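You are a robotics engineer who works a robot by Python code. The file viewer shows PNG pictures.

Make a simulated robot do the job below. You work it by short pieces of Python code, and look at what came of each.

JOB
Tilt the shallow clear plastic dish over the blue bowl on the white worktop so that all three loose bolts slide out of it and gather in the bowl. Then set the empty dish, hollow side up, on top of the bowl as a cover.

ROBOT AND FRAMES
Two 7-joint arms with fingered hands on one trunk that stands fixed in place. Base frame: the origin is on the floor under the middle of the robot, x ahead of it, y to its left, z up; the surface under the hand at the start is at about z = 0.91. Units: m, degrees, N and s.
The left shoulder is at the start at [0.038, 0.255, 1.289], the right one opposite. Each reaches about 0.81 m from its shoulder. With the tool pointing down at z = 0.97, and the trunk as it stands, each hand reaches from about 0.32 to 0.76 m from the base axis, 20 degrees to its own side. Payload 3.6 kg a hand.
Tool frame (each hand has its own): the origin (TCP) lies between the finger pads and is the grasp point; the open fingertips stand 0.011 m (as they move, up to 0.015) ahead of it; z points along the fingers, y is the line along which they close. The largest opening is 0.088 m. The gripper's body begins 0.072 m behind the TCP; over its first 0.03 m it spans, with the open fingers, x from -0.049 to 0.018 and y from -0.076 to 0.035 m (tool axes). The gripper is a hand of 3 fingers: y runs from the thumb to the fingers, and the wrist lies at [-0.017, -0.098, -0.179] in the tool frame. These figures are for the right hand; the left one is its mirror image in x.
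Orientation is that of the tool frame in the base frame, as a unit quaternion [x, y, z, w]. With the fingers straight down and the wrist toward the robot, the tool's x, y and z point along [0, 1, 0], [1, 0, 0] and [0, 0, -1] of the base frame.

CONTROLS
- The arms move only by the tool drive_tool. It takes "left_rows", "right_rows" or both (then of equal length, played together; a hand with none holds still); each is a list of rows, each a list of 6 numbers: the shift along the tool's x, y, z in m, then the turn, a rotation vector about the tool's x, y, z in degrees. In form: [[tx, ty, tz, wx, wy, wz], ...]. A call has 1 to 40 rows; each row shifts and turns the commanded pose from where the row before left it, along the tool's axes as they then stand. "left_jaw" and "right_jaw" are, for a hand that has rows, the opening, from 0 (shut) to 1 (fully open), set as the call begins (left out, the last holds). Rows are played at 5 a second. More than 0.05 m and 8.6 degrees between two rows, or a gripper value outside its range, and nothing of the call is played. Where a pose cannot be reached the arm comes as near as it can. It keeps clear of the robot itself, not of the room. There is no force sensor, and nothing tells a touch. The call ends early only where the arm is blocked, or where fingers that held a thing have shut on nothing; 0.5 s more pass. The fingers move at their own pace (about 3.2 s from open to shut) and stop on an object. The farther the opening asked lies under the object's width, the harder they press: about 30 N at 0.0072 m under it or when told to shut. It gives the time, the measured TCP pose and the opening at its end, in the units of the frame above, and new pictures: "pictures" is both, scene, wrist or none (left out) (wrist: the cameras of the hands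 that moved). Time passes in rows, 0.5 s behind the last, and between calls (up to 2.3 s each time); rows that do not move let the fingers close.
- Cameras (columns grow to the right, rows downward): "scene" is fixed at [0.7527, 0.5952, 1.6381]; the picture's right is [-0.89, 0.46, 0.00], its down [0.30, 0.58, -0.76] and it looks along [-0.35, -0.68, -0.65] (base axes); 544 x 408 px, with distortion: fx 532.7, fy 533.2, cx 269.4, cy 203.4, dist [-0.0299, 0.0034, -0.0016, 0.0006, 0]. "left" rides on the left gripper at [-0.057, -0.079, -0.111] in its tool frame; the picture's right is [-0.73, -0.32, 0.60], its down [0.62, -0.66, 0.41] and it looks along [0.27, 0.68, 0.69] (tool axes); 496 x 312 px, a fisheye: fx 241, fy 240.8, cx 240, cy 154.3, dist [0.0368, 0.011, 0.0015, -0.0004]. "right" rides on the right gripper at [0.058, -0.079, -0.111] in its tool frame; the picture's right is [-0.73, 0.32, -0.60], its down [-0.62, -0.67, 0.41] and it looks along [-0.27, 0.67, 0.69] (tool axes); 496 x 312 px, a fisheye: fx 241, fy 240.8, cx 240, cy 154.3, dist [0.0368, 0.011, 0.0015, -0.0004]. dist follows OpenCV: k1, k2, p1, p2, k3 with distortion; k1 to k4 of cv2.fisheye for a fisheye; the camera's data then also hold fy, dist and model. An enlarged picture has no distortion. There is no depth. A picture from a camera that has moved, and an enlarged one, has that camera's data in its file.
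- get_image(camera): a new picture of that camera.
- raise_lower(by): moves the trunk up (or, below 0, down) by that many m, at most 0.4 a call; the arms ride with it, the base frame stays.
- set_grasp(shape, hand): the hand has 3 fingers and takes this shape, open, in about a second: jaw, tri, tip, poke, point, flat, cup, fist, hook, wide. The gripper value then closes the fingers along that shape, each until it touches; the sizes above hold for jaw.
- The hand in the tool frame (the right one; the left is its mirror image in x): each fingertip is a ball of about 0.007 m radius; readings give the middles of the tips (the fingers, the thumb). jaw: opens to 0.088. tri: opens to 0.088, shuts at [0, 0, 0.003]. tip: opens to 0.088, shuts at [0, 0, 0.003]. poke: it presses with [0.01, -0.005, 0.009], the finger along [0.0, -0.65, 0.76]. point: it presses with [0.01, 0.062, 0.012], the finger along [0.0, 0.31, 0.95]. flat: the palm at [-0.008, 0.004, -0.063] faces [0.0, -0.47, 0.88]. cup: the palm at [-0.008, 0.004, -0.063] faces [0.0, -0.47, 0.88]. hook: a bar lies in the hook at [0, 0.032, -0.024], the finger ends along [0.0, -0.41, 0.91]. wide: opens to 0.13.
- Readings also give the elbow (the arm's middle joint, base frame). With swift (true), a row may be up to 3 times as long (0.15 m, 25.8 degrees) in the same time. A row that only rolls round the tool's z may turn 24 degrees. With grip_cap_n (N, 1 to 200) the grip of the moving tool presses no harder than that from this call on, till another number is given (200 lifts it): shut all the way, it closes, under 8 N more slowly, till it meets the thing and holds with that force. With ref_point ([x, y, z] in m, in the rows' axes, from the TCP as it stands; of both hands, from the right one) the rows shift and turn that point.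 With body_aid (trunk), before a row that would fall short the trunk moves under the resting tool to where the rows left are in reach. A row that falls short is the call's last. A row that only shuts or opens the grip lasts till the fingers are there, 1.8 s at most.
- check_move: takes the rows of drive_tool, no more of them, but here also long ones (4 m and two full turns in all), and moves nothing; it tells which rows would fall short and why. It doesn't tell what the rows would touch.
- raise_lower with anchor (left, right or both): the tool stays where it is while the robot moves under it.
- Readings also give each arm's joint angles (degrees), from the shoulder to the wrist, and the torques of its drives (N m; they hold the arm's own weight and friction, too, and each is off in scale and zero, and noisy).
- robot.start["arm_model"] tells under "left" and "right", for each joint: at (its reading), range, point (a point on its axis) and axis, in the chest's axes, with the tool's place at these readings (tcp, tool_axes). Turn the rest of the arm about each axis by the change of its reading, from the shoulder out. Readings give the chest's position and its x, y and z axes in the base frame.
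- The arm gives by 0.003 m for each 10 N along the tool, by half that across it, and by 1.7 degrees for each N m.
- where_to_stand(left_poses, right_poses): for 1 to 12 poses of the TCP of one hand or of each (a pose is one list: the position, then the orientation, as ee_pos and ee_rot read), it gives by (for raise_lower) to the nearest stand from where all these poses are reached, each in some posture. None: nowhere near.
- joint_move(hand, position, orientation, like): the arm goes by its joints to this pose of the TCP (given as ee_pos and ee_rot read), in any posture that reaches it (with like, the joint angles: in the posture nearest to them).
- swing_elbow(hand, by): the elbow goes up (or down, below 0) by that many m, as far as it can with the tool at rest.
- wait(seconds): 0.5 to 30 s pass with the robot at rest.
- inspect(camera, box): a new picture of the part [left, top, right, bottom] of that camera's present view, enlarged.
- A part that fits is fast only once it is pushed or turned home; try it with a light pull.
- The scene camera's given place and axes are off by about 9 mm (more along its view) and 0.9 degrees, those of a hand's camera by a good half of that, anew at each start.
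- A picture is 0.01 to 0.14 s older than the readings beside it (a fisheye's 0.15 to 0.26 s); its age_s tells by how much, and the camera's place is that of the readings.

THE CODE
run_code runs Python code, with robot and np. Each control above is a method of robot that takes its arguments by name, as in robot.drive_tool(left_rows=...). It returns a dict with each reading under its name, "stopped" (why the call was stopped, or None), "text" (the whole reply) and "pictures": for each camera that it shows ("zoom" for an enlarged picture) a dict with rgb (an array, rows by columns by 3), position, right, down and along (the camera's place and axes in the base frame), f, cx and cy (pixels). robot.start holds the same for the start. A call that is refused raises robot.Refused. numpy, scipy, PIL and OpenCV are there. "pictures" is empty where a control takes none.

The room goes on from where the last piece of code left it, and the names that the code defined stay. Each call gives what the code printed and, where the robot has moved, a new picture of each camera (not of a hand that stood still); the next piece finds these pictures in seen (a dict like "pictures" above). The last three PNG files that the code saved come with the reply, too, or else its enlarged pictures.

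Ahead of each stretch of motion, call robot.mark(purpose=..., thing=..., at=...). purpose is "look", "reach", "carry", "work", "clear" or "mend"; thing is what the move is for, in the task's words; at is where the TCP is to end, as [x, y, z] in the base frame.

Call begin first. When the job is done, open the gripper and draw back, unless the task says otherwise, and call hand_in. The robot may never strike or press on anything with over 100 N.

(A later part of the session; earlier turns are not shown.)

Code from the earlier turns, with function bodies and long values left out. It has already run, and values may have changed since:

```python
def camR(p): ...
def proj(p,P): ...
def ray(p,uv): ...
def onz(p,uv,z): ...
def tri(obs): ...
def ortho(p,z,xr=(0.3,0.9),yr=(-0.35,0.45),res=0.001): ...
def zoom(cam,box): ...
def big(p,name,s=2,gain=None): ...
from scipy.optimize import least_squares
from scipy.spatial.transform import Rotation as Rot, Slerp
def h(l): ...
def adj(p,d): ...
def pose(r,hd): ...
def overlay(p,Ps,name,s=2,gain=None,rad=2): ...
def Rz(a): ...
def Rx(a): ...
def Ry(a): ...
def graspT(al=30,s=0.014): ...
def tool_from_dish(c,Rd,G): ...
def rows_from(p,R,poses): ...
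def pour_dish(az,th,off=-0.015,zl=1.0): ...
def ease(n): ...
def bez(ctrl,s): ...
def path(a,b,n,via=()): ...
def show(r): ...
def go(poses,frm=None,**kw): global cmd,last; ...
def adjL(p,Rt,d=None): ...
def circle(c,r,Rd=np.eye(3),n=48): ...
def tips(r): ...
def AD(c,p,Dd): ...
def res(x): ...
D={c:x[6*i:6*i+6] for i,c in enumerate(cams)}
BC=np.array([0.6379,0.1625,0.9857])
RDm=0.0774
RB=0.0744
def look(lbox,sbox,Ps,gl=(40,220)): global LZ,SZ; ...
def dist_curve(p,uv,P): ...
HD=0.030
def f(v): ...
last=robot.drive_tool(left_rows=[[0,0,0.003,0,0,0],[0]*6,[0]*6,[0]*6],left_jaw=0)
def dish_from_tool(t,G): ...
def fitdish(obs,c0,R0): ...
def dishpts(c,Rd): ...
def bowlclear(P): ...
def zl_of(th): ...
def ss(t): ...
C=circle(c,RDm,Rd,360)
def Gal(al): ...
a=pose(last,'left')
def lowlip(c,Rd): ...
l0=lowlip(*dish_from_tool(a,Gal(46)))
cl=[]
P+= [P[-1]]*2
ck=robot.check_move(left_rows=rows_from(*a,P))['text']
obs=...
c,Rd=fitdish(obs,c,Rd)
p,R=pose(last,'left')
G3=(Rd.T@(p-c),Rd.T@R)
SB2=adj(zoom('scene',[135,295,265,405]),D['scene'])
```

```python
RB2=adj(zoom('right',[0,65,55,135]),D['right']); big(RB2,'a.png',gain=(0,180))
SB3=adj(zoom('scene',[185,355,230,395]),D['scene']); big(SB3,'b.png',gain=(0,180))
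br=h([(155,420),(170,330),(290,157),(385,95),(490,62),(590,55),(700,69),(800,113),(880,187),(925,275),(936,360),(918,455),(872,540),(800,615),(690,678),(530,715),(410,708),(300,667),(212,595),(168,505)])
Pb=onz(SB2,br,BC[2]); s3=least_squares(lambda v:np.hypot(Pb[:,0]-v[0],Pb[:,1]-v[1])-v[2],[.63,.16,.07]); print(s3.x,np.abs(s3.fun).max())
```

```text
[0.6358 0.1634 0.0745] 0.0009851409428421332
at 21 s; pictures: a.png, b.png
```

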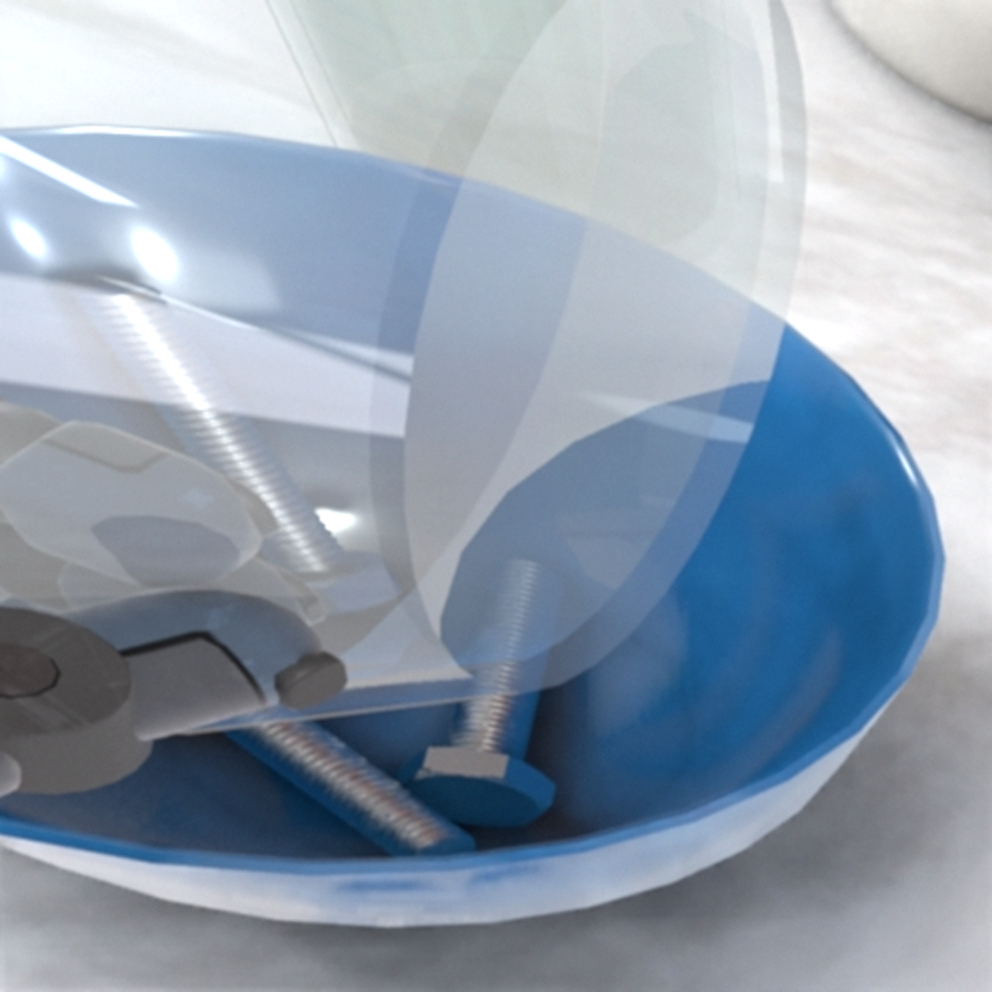

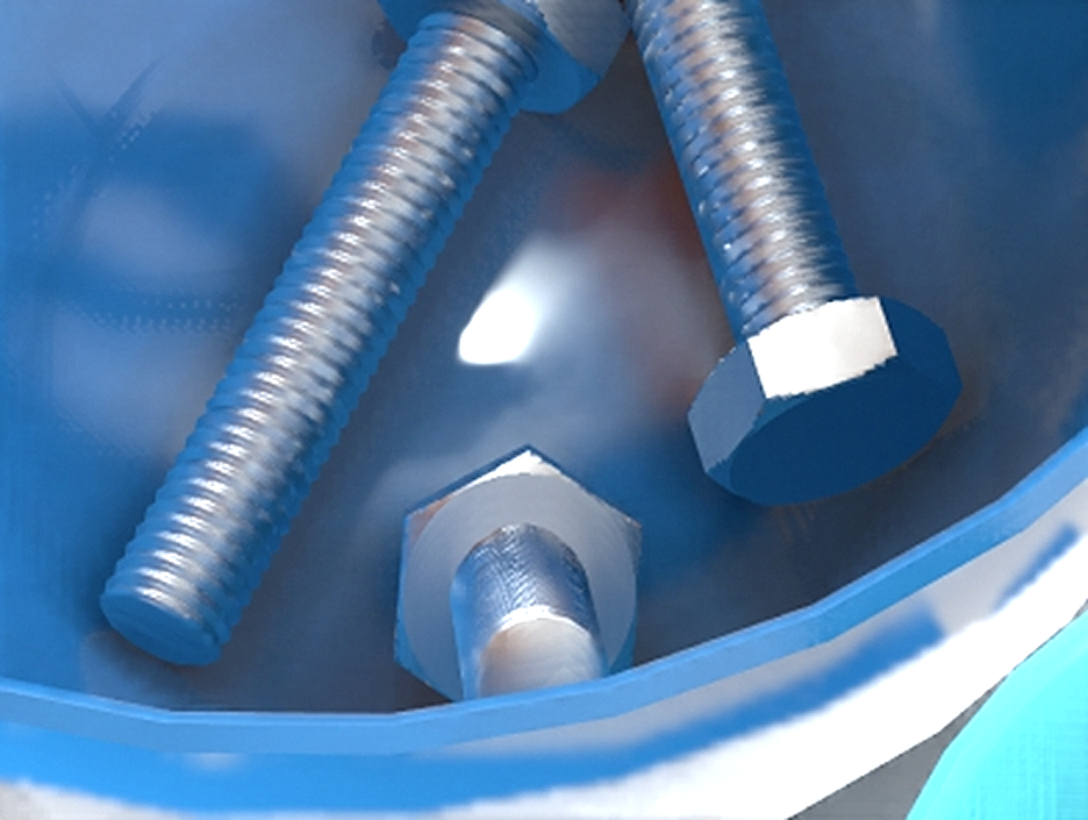

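```python
BC=np.array([0.6358,0.1634,0.9857])
for n,a_,b_ in(('tip',(545,680),(100,287)),('head',(519,590),(295,567)),('tipB',(160,625),(527,565)),('headB',(490,50),(487,755))):
    X,e=tri([(SB3,h(a_)),(RB2,h(b_))]); print(n,X,X-BC,np.hypot(*(X-BC)[:2]),e)
```

```text
tip [0.6494 0.2211 0.9654] [ 0.0136  0.0577 -0.0203] 0.05923931319414699 [0.0001561885678854193, 0.00015618856788534154]
head [0.6414 0.1914 0.9258] [ 0.0056  0.028  -0.0599] 0.02852126851738724 [0.0010068735262376218, 0.001006873526237619]
tipB [0.6661 0.1789 0.921 ] [ 0.0303  0.0155 -0.0647] 0.03399330261728969 [0.0005309410631155039, 0.0005309410631153158]
headB [0.629  0.1475 0.9252] [-0.0068 -0.0159 -0.0605] 0.017262644728315485 [0.0015960266830666167, 0.0015960266830668953]
at 21 s; pictures: none, as the robot has not moved
```

```python
def Gal(al):
    a=np.radians(al); R=np.array([[0,1,0],[np.cos(a),0,np.sin(a)],[np.sin(a),0,-np.cos(a)]]).T
    return np.array([-0.0675,0,-0.0127]),Rx(-1.8)@R
a=pose(last,'left'); c0,Rd0=dish_from_tool(a,Gal(32)); e0=Rot.from_matrix(Rd0).as_euler('ZYX',degrees=True); print(c0,e0)
az1=10; c1=BC+[0,0,0.05]; e1=np.array([az1,0,0])
P=[];cl=[]
for s_ in ease(20):
    e=e0+(e1-e0)*s_; Rd=Rot.from_euler('ZYX',e,degrees=True).as_matrix()
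    c=bez([c0,c0+[0,-0.004,0.018],c1+[0,-0.012,0.04],c1],s_); al=32+5*np.cos(np.radians(e[2]))
    P.append(tool_from_dish(c,Rd,Gal(al))); cl.append([round(1000*bowlclear(dishpts(*dish_from_tool(P[-1],Gal(k))))) for k in(al,al+5*np.cos(np.radians(e[2])))])
print(cl)
ck=robot.check_move(left_rows=rows_from(*a,P))['text']; print(ck)
if ck.startswith('every') and np.min(cl)>7:
    robot.mark(purpose='carry',thing='empty dish onto the blue bowl as a cover',at=[float(v) for v in P[-1][0]-[0,0,.024]])
    go(P)
    c,Rd=dish_from_tool(pose(last,'left'),Gal(37))
    look([150,70,370,290],[125,255,305,405],[circle(c,RDm,Rd),tips(last),circle(BC,RB)])
```

```text
[0.6401 0.1473 1.061 ] [ 26.894    0.4515 -89.6543]
[[24, 24], [25, 25], [27, 27], [29, 29], [32, 32], [34, 35], [37, 37], [39, 39], [41, 41], [42, 42], [42, 41], [42, 39], [40, 37], [38, 33], [34, 30], [31, 26], [28, 22], [26, 20], [25, 18], [24, 18]]
every row is in reach
left fingertips at the last pose, as now bent (base frame): [[0.578, 0.143, 1.025], [0.575, 0.163, 1.025], [0.566, 0.151, 1.017]]
max step 0.006683344128994106 6.78720254266535
stopped None
time_s 24.9
left_ee_pos [0.57, 0.1533, 1.0224]
left_ee_rot [0.606, 0.73, 0.233, 0.213]
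left_opening 0.0
left_fingertips [[-0.0098, 0.0072, 0.0017], [0.0099, 0.0064, 0.0015], [0.0003, -0.0053, 0.0029]]
left_joint angles [41.2, 28.8, -60.1, 107.2, -22.6, -75.8, 76.1]
left_joint torques [12.02, 1.38, 4.46, 3.46, -0.91, 0.25, 0.22]
left_elbow [0.2291, 0.3835, 1.0753]
chest position [0.0234, -0.0005, 1.2898]
err [ 0.0007  0.0016 -0.0006] [0.221  0.1657 0.0485]
at 25 s; pictures: scene, left, a.png, b.png
```

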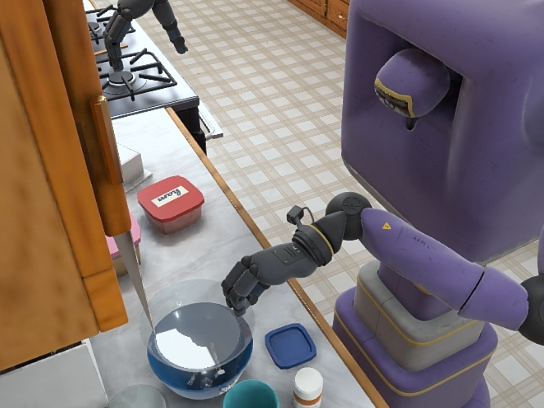

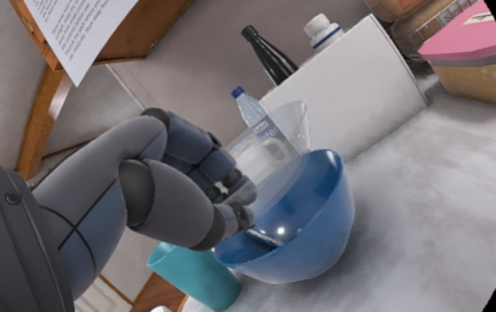

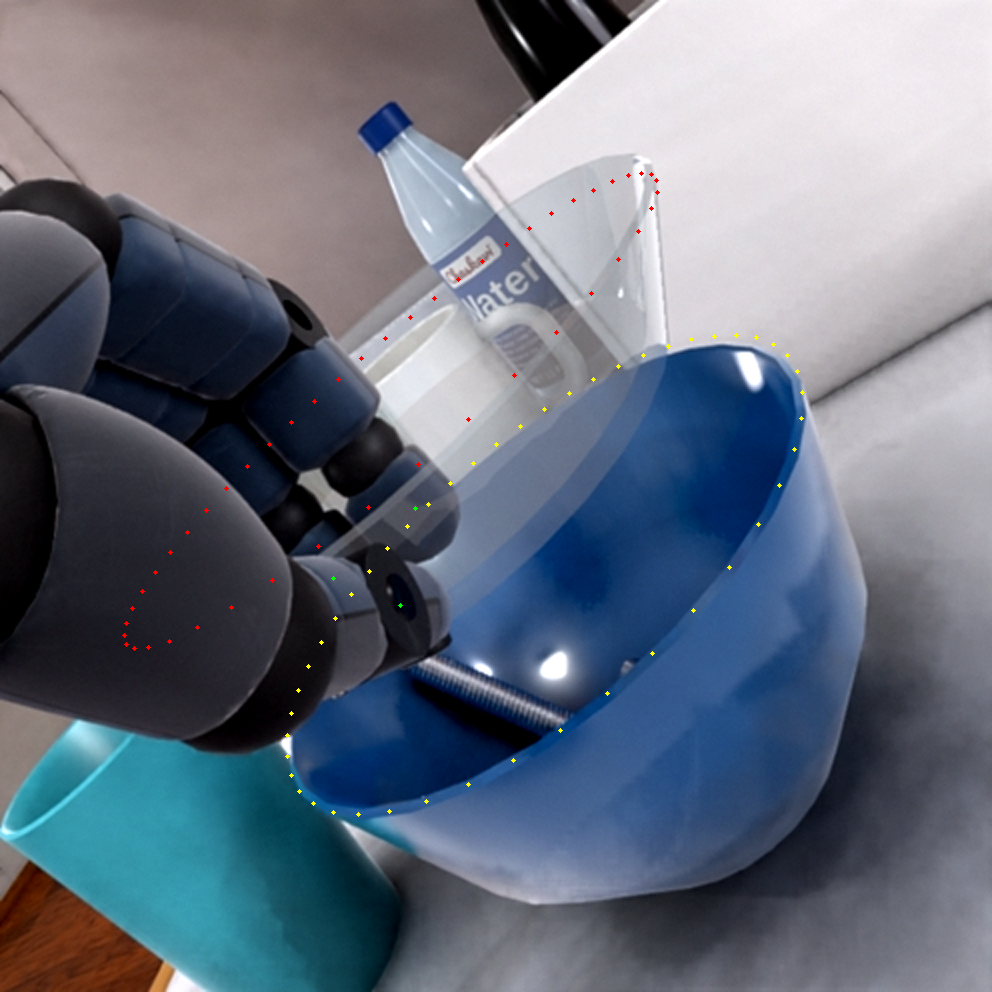

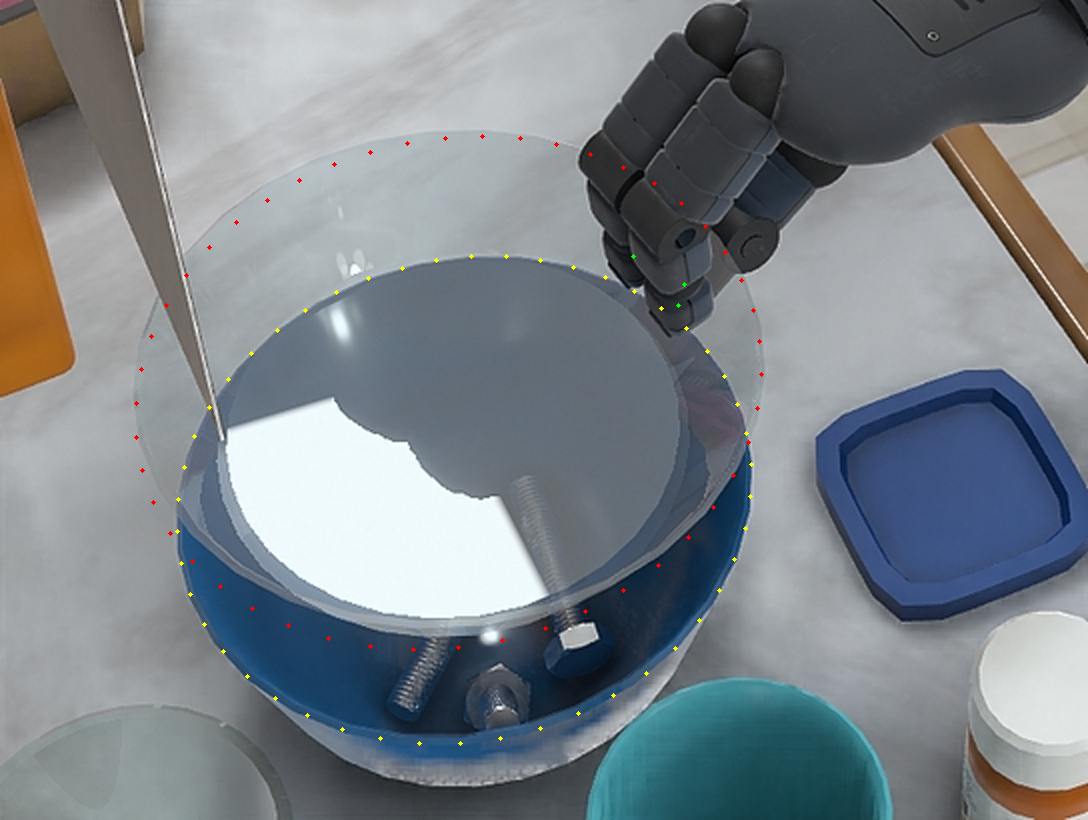

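```python
obs=[(SZ,h([(575,146),(490,130),(410,134),(330,158),(255,197),(190,257),(150,320),(135,400),(145,470),(185,536),(250,588),(330,622),(440,636),(550,618),(650,565),(720,490),(757,415),(764,355),(745,280)]),'rim'),
(LZ,h([(338,340),(390,294),(430,264),(510,205),(560,176),(605,157),(640,156),(653,172),(645,210),(620,255),(580,310),(480,413),(410,482),(330,553)]),'rim'),
(LZ,h([(667,350),(655,395),(620,452),(560,522),(500,578),(455,614)]),'bot')]
c,Rd=fitdish(obs,c,Rd); print('c-BC',c-BC)
p,R=pose(last,'left'); G4=(Rd.T@(p-c),Rd.T@R); print(G4)
bl=h([(680,349),(730,343),(775,352),(800,380),(806,420),(790,480),(745,555),(670,643),(570,730),(470,790),(400,816),(350,818),(305,795),(290,750),(560,409),(490,458)])
s4=least_squares(lambda v:dist_curve(LZ,bl,circle(BC+v,RB,n=180)),np.zeros(3),x_scale=.001); print('bowl by hand cam',s4.x,s4.fun)
c_h,Rd_h=fitdish(obs[1:],c,Rd); print('hand only rel',c_h-BC-s4.x)
RZ=adj(zoom('right',[0,55,65,145]),D['right'])
overlay(RZ,[circle(c,RDm,Rd),circle(c-HD*Rd[:,2],.0596,Rd),circle(BC,RB),tips(last)],'a.png',gain=(20,210))
print(tips(last)-BC)
```

```text
rms mm 0.6432636009565528 c [0.6358 0.1646 1.0382] yaw,pitch,roll [10.0597 -3.4363 -0.3285]
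c-BC [0.     0.0012 0.0525]
(array([-0.0676,  0.0004, -0.0117]), array([[-0.0017,  0.8354,  0.5496],
       [ 0.9997,  0.014 , -0.0181],
       [-0.0228,  0.5495, -0.8352]]))
bowl by hand cam [ 0.0011  0.0008 -0.0022] [ 0.0256 -0.7883 -0.1597  0.3699  1.061   1.0274 -0.3948 -1.1685 -0.9731
 -0.6722  0.3942  0.0294  0.1766  1.0008 -1.6239 -0.821 ]
rms mm 0.3187166668751392 c [0.6346 0.1637 1.0392] yaw,pitch,roll [10.0598 -3.6951  0.2643]
hand only rel [-0.0023 -0.0005  0.0557]
[[-0.0574 -0.0185  0.0399]
 [-0.0616  0.0008  0.039 ]
 [-0.0683 -0.0104  0.0312]]
at 25 s; pictures: a.png
```

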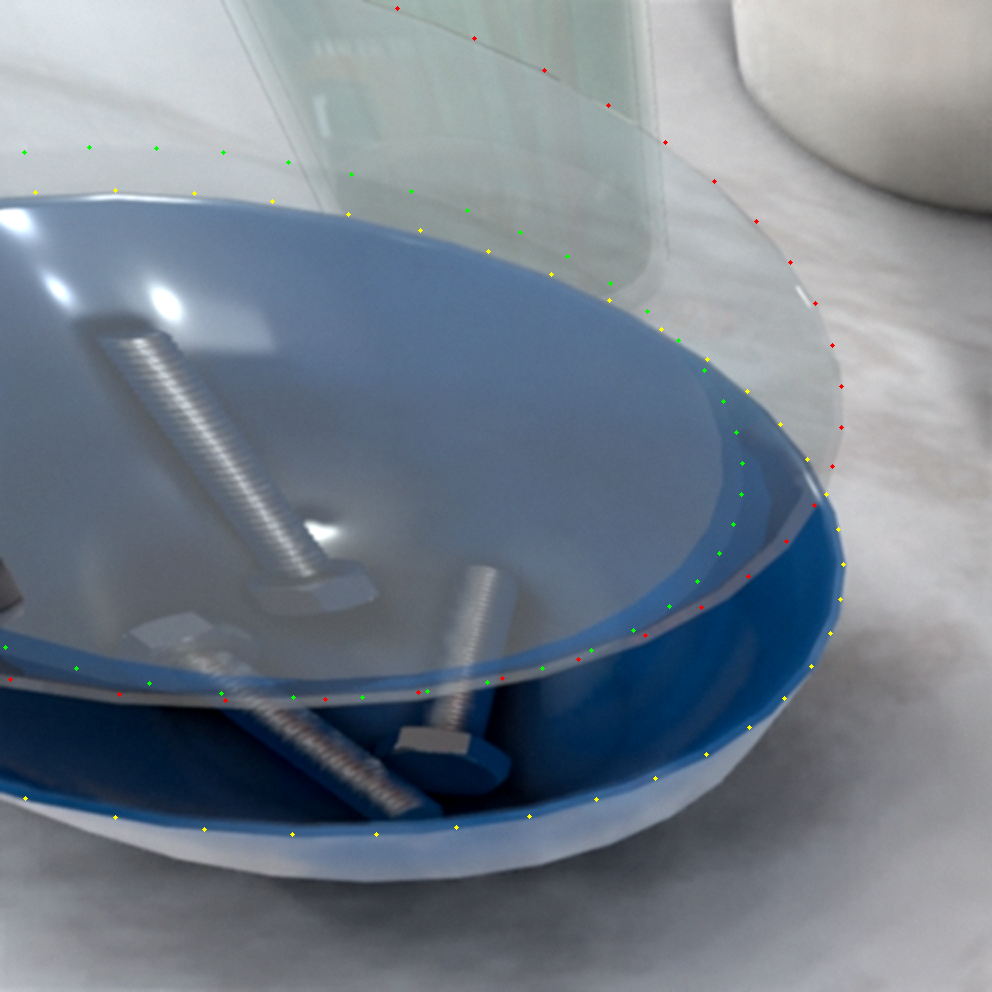

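```python
a=pose(last,'left')
ct=BC+[0.002,0.0,0.0195]; Rt=Rz(10)@Ry(5.5)
b=tool_from_dish(ct,Rt,G4); print(b[0], bowlclear(dishpts(ct,Rt)))
go(path(a,b,9))
c,Rd=dish_from_tool(pose(last,'left'),G4)
look([170,80,360,270],[135,270,285,405],[circle(c,RDm,Rd),tips(last),circle(BC,RB)])
RZ=adj(zoom('right',[0,55,65,145]),D['right'])
overlay(RZ,[circle(c,RDm,Rd),circle(c-HD*Rd[:,2],.0596,Rd),circle(BC,RB),tips(last)],'c.png',gain=(20,210))
print(tips(last)-BC,c-BC)
```

```text
[0.5704 0.1519 1.    ] 0.002930321832659507
max step 0.0037237903164592306 1.484297282803185
stopped None
time_s 27.1
left_ee_pos [0.5693, 0.1503, 0.9994]
left_ee_rot [0.621, 0.746, 0.178, 0.164]
left_opening 0.0
left_fingertips [[-0.0098, 0.0072, 0.0017], [0.0099, 0.0064, 0.0015], [0.0003, -0.0053, 0.0029]]
left_joint angles [42.0, 27.4, -58.3, 104.6, -12.9, -76.9, 71.9]
left_joint torques [12.63, 0.28, 4.86, 2.67, -0.78, 0.3, 0.27]
left_elbow [0.2367, 0.3766, 1.0717]
chest position [0.0234, -0.0006, 1.2898]
err [-0.0011 -0.0016 -0.0006] [-0.1314 -0.1058  0.0701]
[[-0.0577 -0.0214  0.0158]
 [-0.062  -0.0022  0.0151]
 [-0.0698 -0.0135  0.0086]] [ 0.0009 -0.0018  0.0191]
at 27 s; pictures: scene, left, a.png, b.png, c.png
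```

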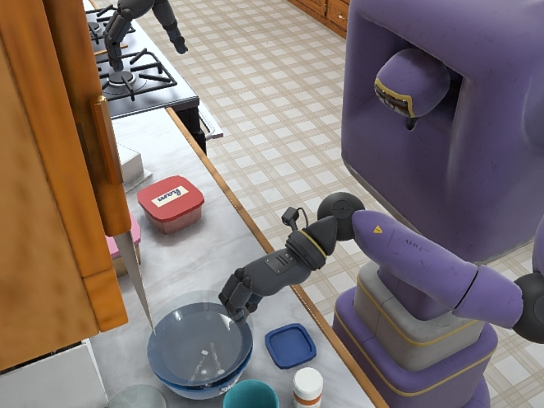

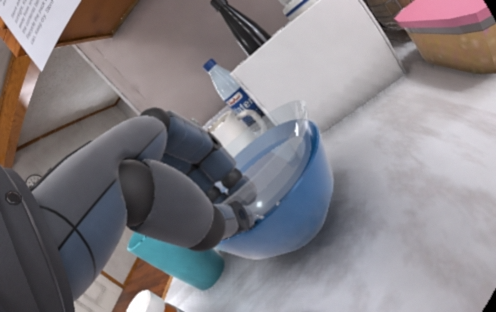

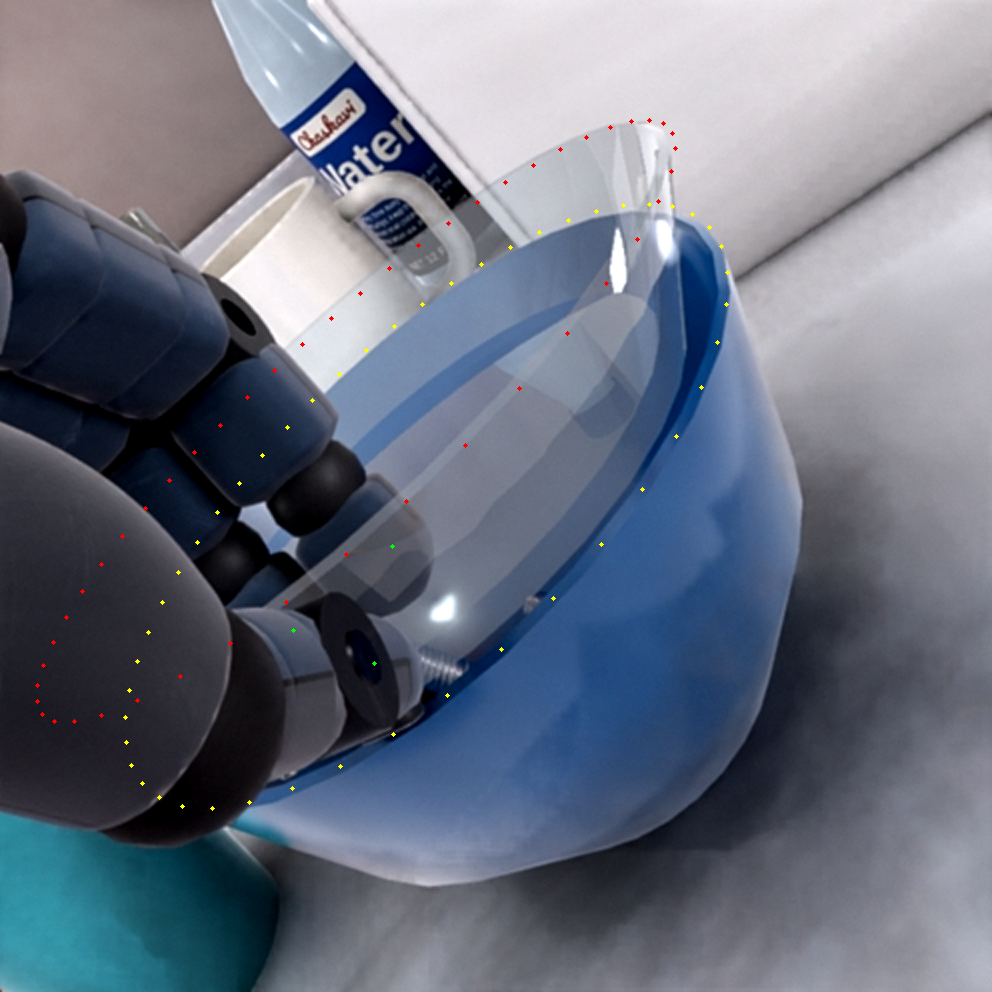

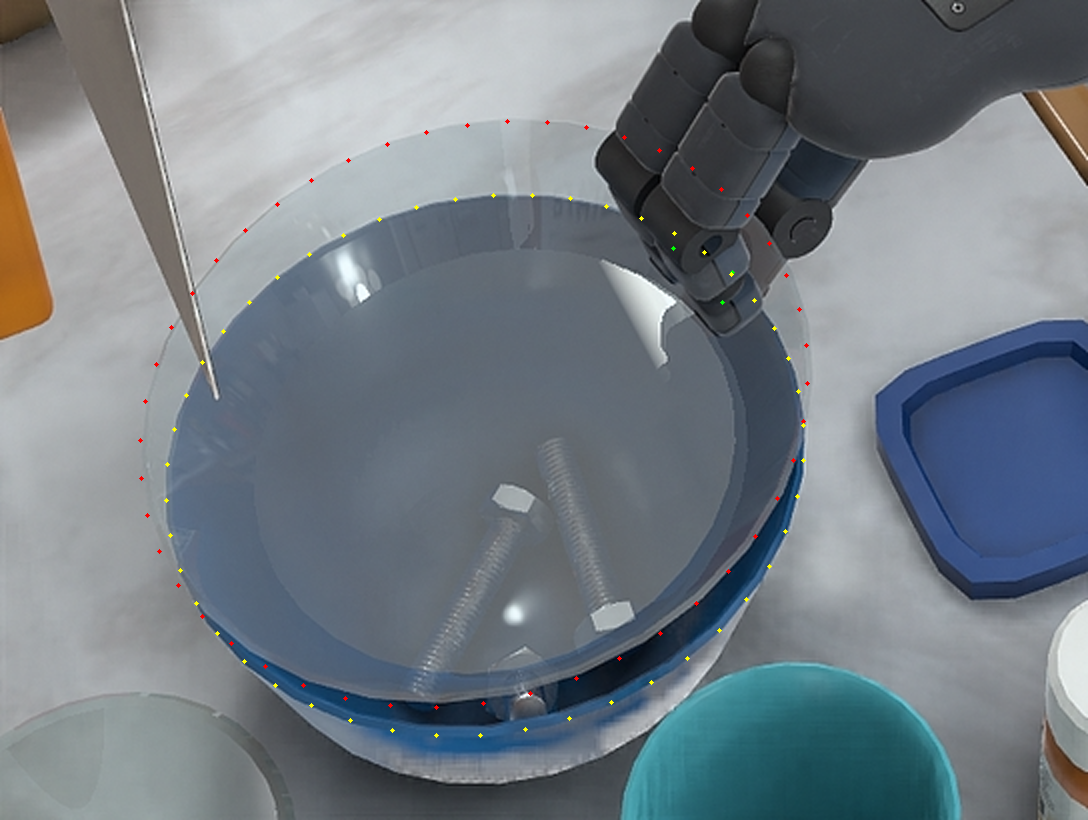

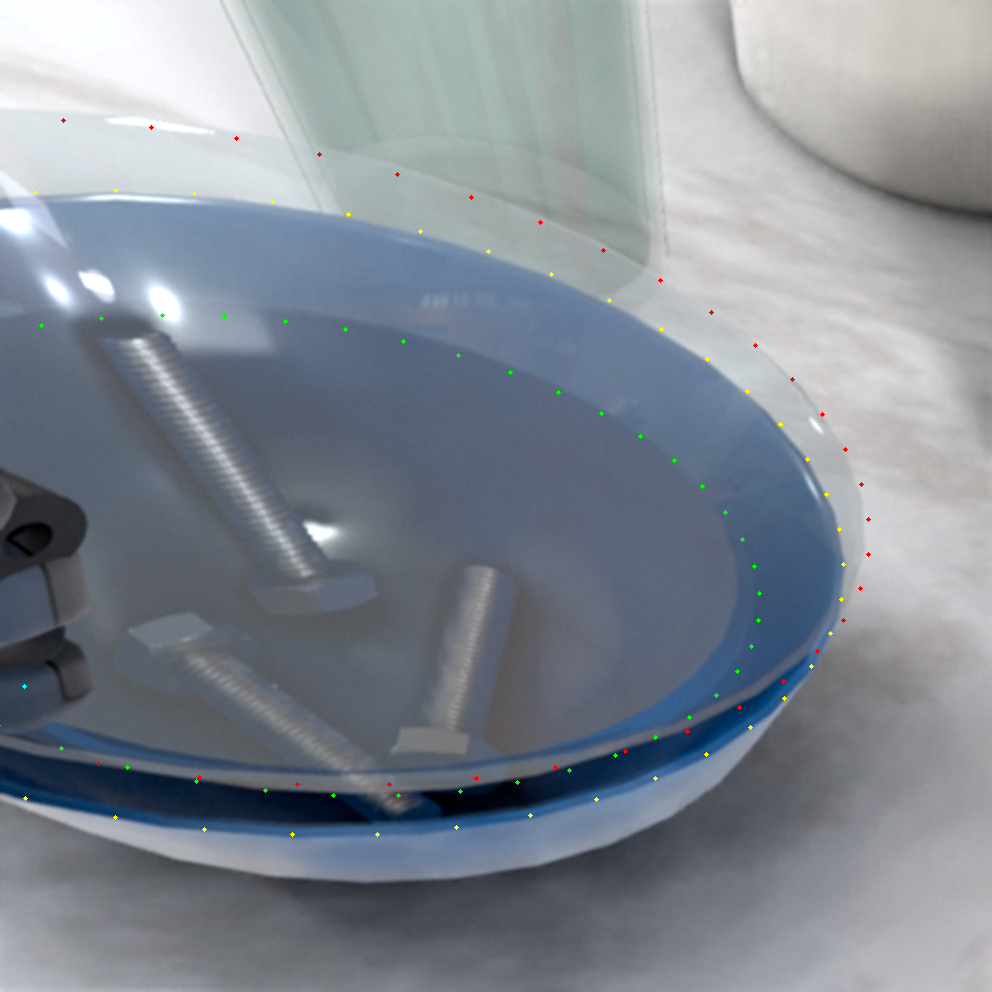

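```python
a=pose(last,'left'); u=Rz(10)[:,0]
P=[]
for dz,du,dp in zip([.002,.004,.006,.0078,.0093,.0105,.0115,.012],[0,0,0,.0005,.0012,.002,.003,.0035],[1.5,2.8,3,3,3,3,3,3]):
    P.append((a[0]+[0,0,dz]-du*u,Rz(10)@Ry(dp)@Rz(-10)@a[1]))
robot.mark(purpose='clear',thing='empty dish on the blue bowl',at=[0.47,0.16,1.14])
go(P,left_jaw=0.27)
Ps=[circle(BC+[0,0,.009],RDm),tips(last),circle(BC,RB)]
look([170,80,360,270],[135,270,285,405],Ps)
RZ=adj(zoom('right',[0,55,65,145]),D['right']); overlay(RZ,Ps,'c.png',gain=(20,210))
```

```text
max step 0.0020000000000000013 1.4999999999999991
stopped None
time_s 28.9
left_ee_pos [0.5667, 0.1504, 1.0119]
left_ee_rot [0.623, 0.752, 0.159, 0.147]
left_opening 0.0221
left_fingertips [[-0.0101, 0.0186, 0.0038], [0.0103, 0.0182, 0.0036], [-0.0001, -0.0202, 0.0031]]
left_joint angles [43.5, 27.3, -56.7, 106.1, -8.0, -79.9, 68.9]
left_joint torques [11.79, 0.99, 4.68, 3.17, -0.53, 0.14, 0.21]
left_elbow [0.2395, 0.3763, 1.0809]
chest position [0.0233, -0.0006, 1.2898]
err [0.0008 0.0007 0.0005] [-0.0068  0.1292 -0.2099]
at 29 s; pictures: scene, left, a.png, b.png, c.png
```

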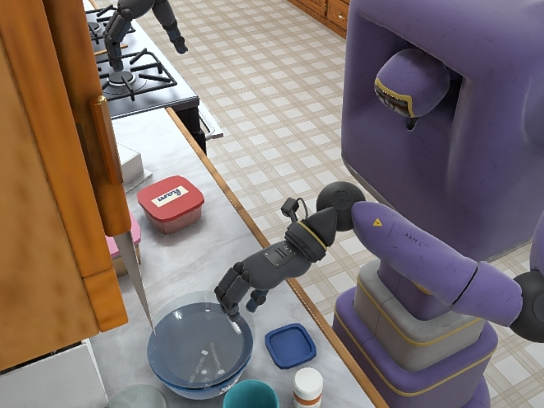

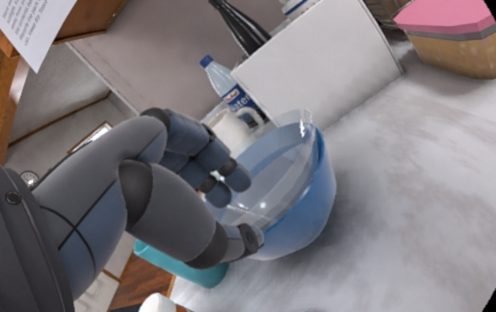

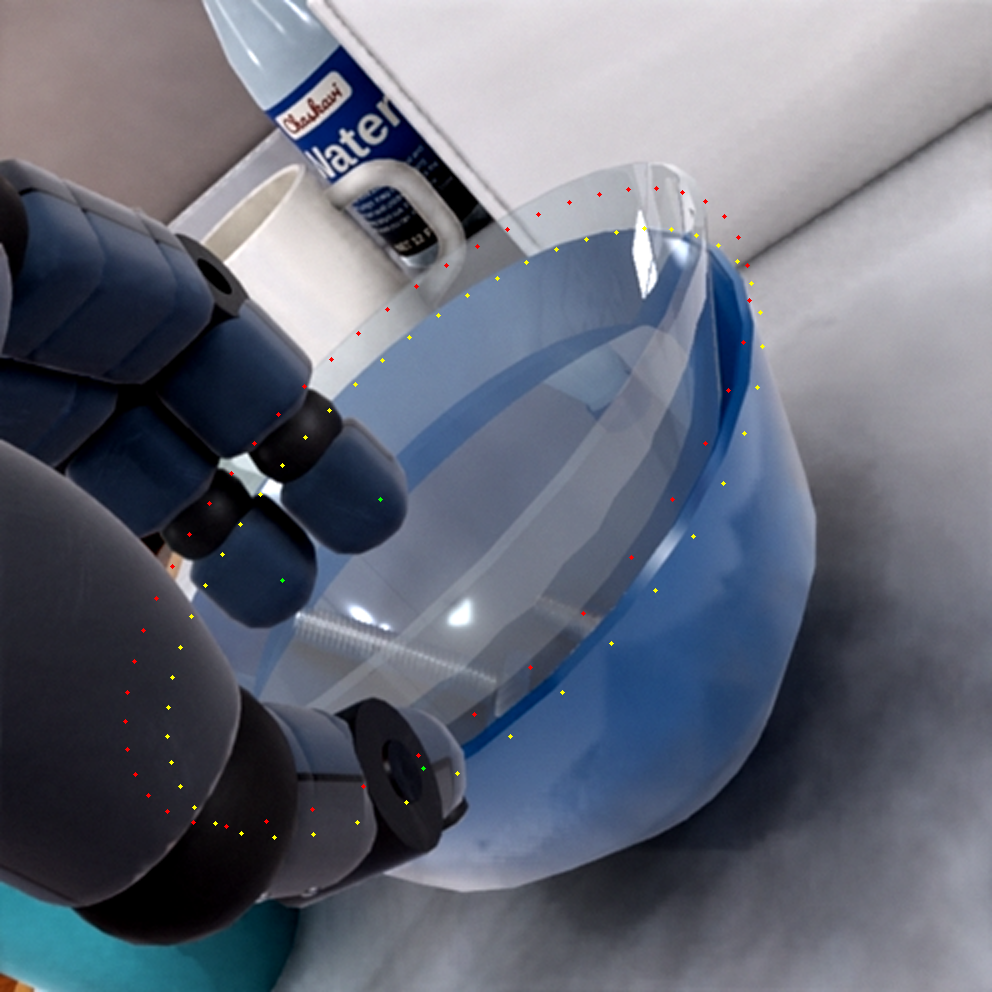

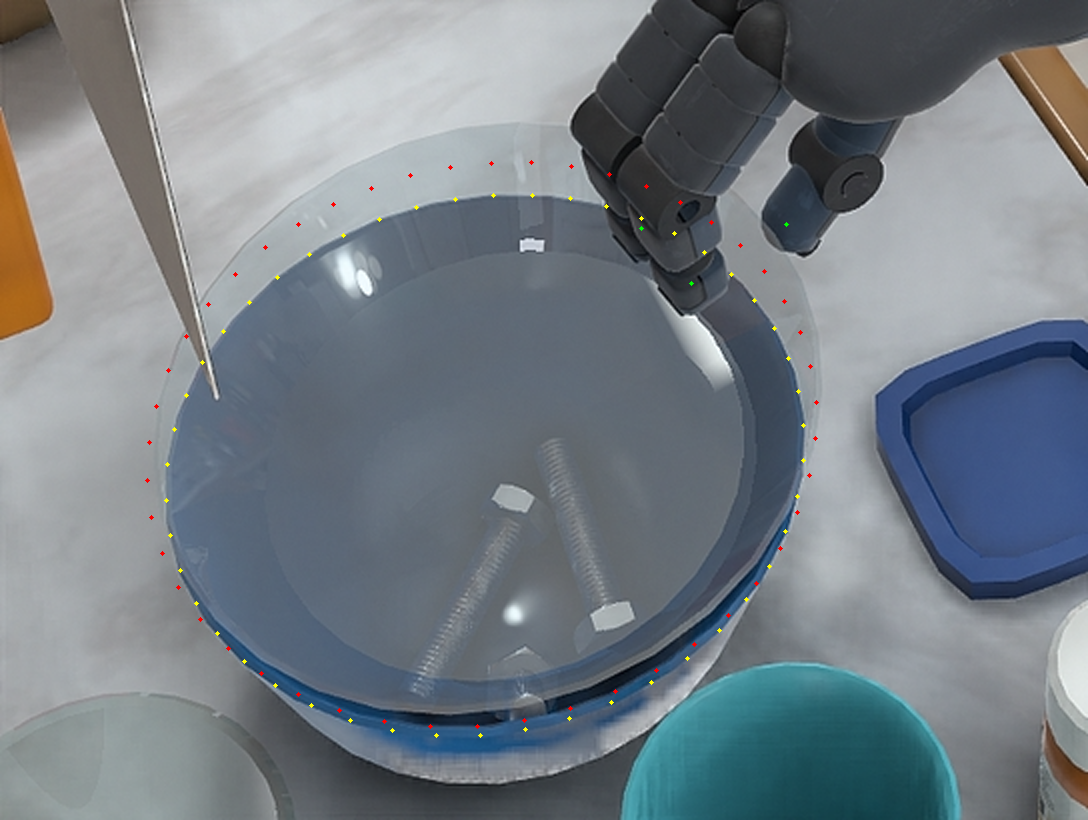

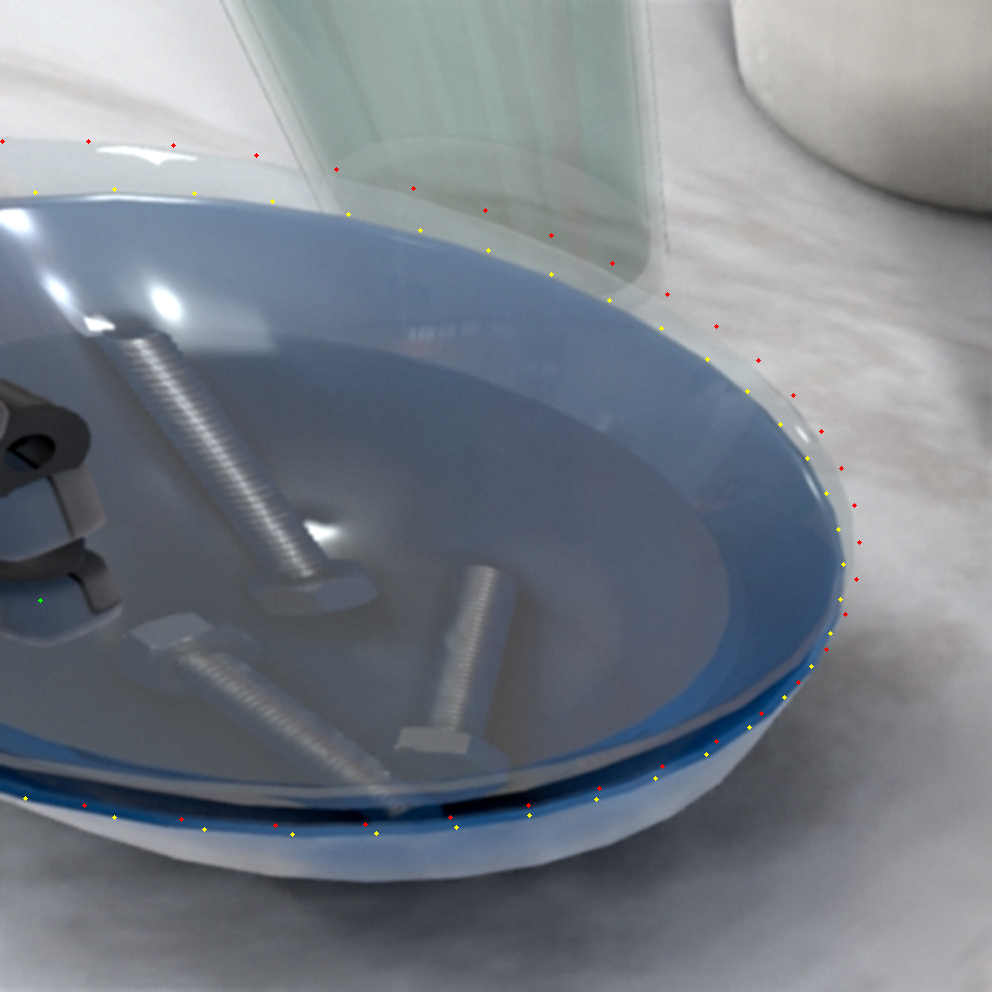

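```python
obs=[(SZ,h([(570,125),(500,122),(420,137),(340,172),(260,232),(200,305),(165,385),(155,460),(175,550),(225,622),(300,678),(390,708),(480,715),(580,694),(680,640),(760,560),(808,470),(822,385),(810,305),(780,245)]),'rim'),
(LZ,h([(315,368),(400,292),(505,217),(580,178),(640,162),(680,168),(703,200),(706,250),(688,315),(645,390),(570,480),(490,562),(400,645),(330,700)]),'rim'),
(RZ,h([(10,137),(150,145),(300,170),(450,210),(660,303),(780,392),(840,480),(853,545),(820,645),(740,715),(620,765),(480,790),(330,795),(180,783),(30,752)]),'rim')]
c,Rd=fitdish(obs,c,Rd); print('c-BC',c-BC,'tilt',np.degrees(np.arccos(Rd[2,2])))
DPn=dishpts(c,Rd)
for t in tips(last): print(Rd.T@(t-c),np.linalg.norm(DPn-t,axis=1).min())
# dish radius in the plane of the bowl rim by azimuth
top=circle(c,RDm,Rd,24);bt=circle(c-HD*Rd[:,2],.0596,Rd,24)
for a_,b_ in zip(top,bt):
    t=(a_[2]-BC[2])/(a_[2]-b_[2]); q=a_+t*(b_-a_)-BC; print(round(np.degrees(np.arctan2(q[1],q[0]))),round(np.hypot(*q[:2])*1000,1),round((a_[2]-BC[2])*1000,1),round((b_[2]-BC[2])*1000,1))
Ps=[circle(c,RDm,Rd),tips(last),circle(BC,RB)]
look([170,80,360,270],[205,275,285,345],Ps)
```

```text
rms mm 1.2286776471590657 c [0.6337 0.1623 1.0027] yaw,pitch,roll [ 9.8786  6.1956 -0.9316]
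c-BC [-0.0021 -0.0011  0.017 ] tilt 6.264935187571369
[-0.0507 -0.0102  0.0082] 0.026299857256246298
[-0.0513  0.0102  0.008 ] 0.025698210595454254
[-0.0844 -0.0006 -0.0113] 0.011838168456873983
9 68.2 8.7 -19.2
25 68.1 8.6 -19.3
41 67.9 9.2 -18.9
57 67.7 10.2 -18.0
72 67.4 11.8 -16.9
88 67.2 13.6 -15.4
103 67.0 15.8 -13.8
119 67.0 18.0 -12.1
133 67.0 20.1 -10.4
148 67.1 22.0 -8.9
163 67.3 23.6 -7.7
177 67.5 24.8 -6.8
-169 67.6 25.4 -6.4
-155 67.7 25.4 -6.3
-141 67.8 24.9 -6.8
-127 67.8 23.8 -7.6
-113 67.7 22.3 -8.8
-98 67.7 20.4 -10.2
-84 67.7 18.3 -11.8
-69 67.8 16.1 -13.5
-53 67.9 13.9 -15.2
-38 68.0 12.0 -16.7
-22 68.1 10.4 -17.9
-7 68.2 9.3 -18.8
at 29 s; pictures: a.png, b.png
```

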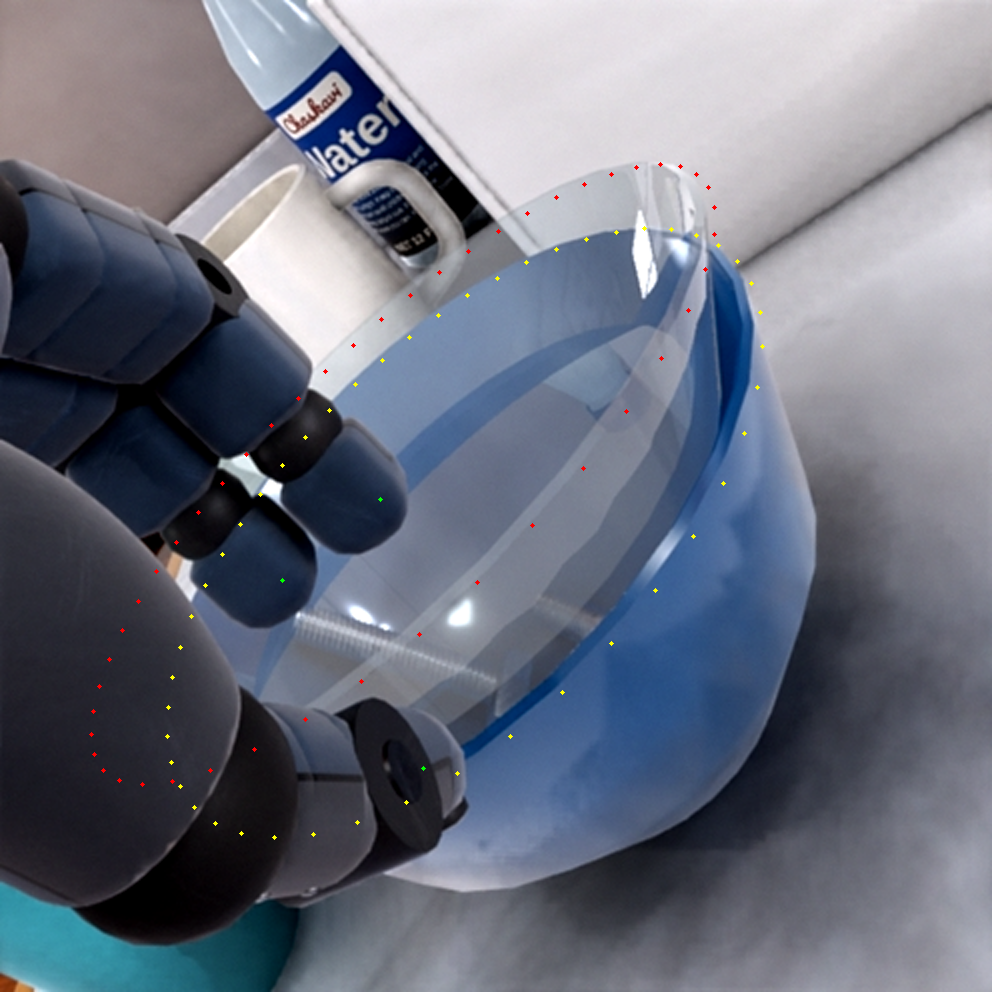

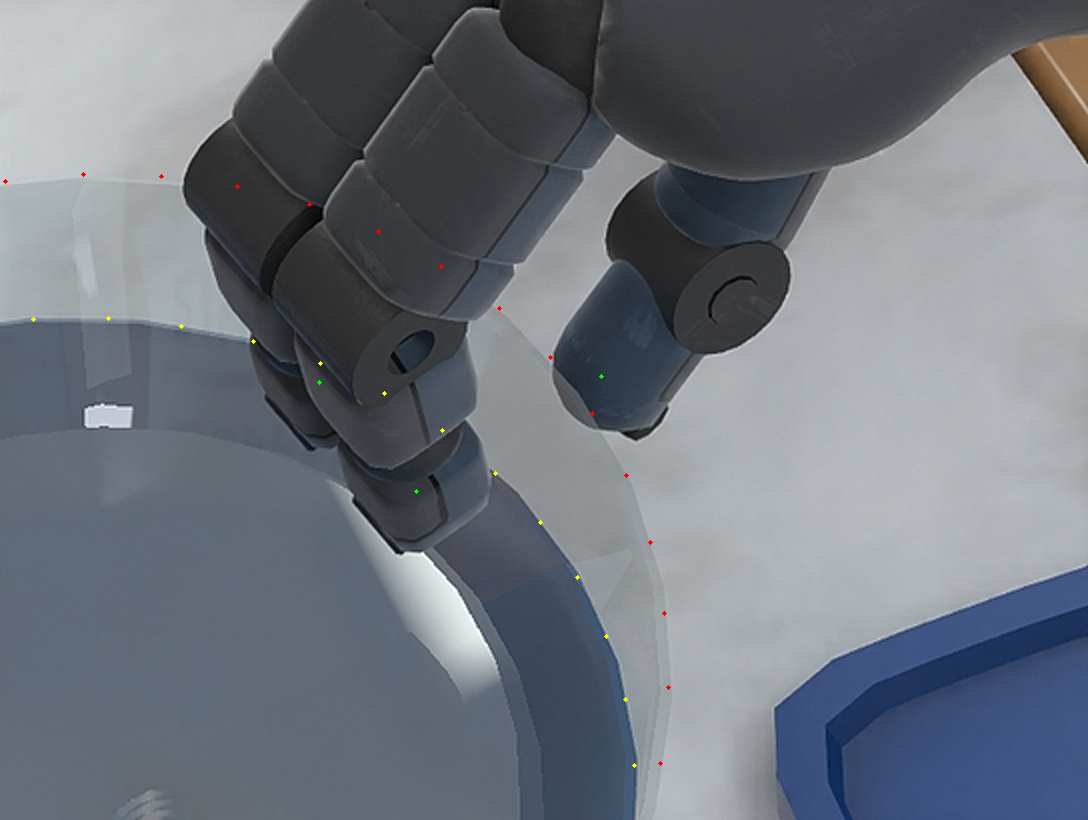

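```python
a=pose(last,'left'); fm=tips(last)[:2].mean(0); print(fm-BC)
u2=Rz(13)[:,0]
def at(uu,z): return a[0]+(BC+uu*u2+[0,0,z]-fm)
W=[(-0.0545,.0325),(-0.061,.0365),(-0.069,.040),(-0.0755,.0405),(-0.078,.038),(-0.078,.0345),(-0.0778,.0315),(-0.0773,.0288),(-0.0768,.0265),(-0.0765,.0252)]
P=[(at(*w),a[1]) for w in W]
robot.mark(purpose='work',thing='seat the empty dish level on the blue bowl',at=[float(v) for v in P[-1][0]])
go(P)
Ps=[circle(BC+[0,0,.017],RDm),tips(last),circle(BC,RB)]
look([170,80,360,270],[135,270,285,405],Ps)
RZ=adj(zoom('right',[0,55,65,145]),D['right']); overlay(RZ,Ps,'c.png',gain=(20,210))
```

```text
[-0.0512 -0.0095  0.0306]
max step 0.00873212459828651 0.0
stopped None
time_s 31.2
left_ee_pos [0.5442, 0.1444, 1.0065]
left_ee_rot [0.623, 0.752, 0.159, 0.147]
left_opening 0.0221
left_fingertips [[-0.0101, 0.0186, 0.0038], [0.0103, 0.0182, 0.0036], [-0.0001, -0.0202, 0.0031]]
left_joint angles [41.6, 27.7, -58.4, 110.1, -10.2, -83.0, 70.6]
left_joint torques [12.02, 0.22, 4.31, 2.78, -0.57, 0.25, 0.22]
left_elbow [0.2281, 0.3789, 1.075]
chest position [0.0232, -0.0006, 1.2898]
err [0.0008 0.0017 0.    ] [0. 0. 0.]
at 31 s; pictures: scene, left, a.png, b.png, c.png
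```

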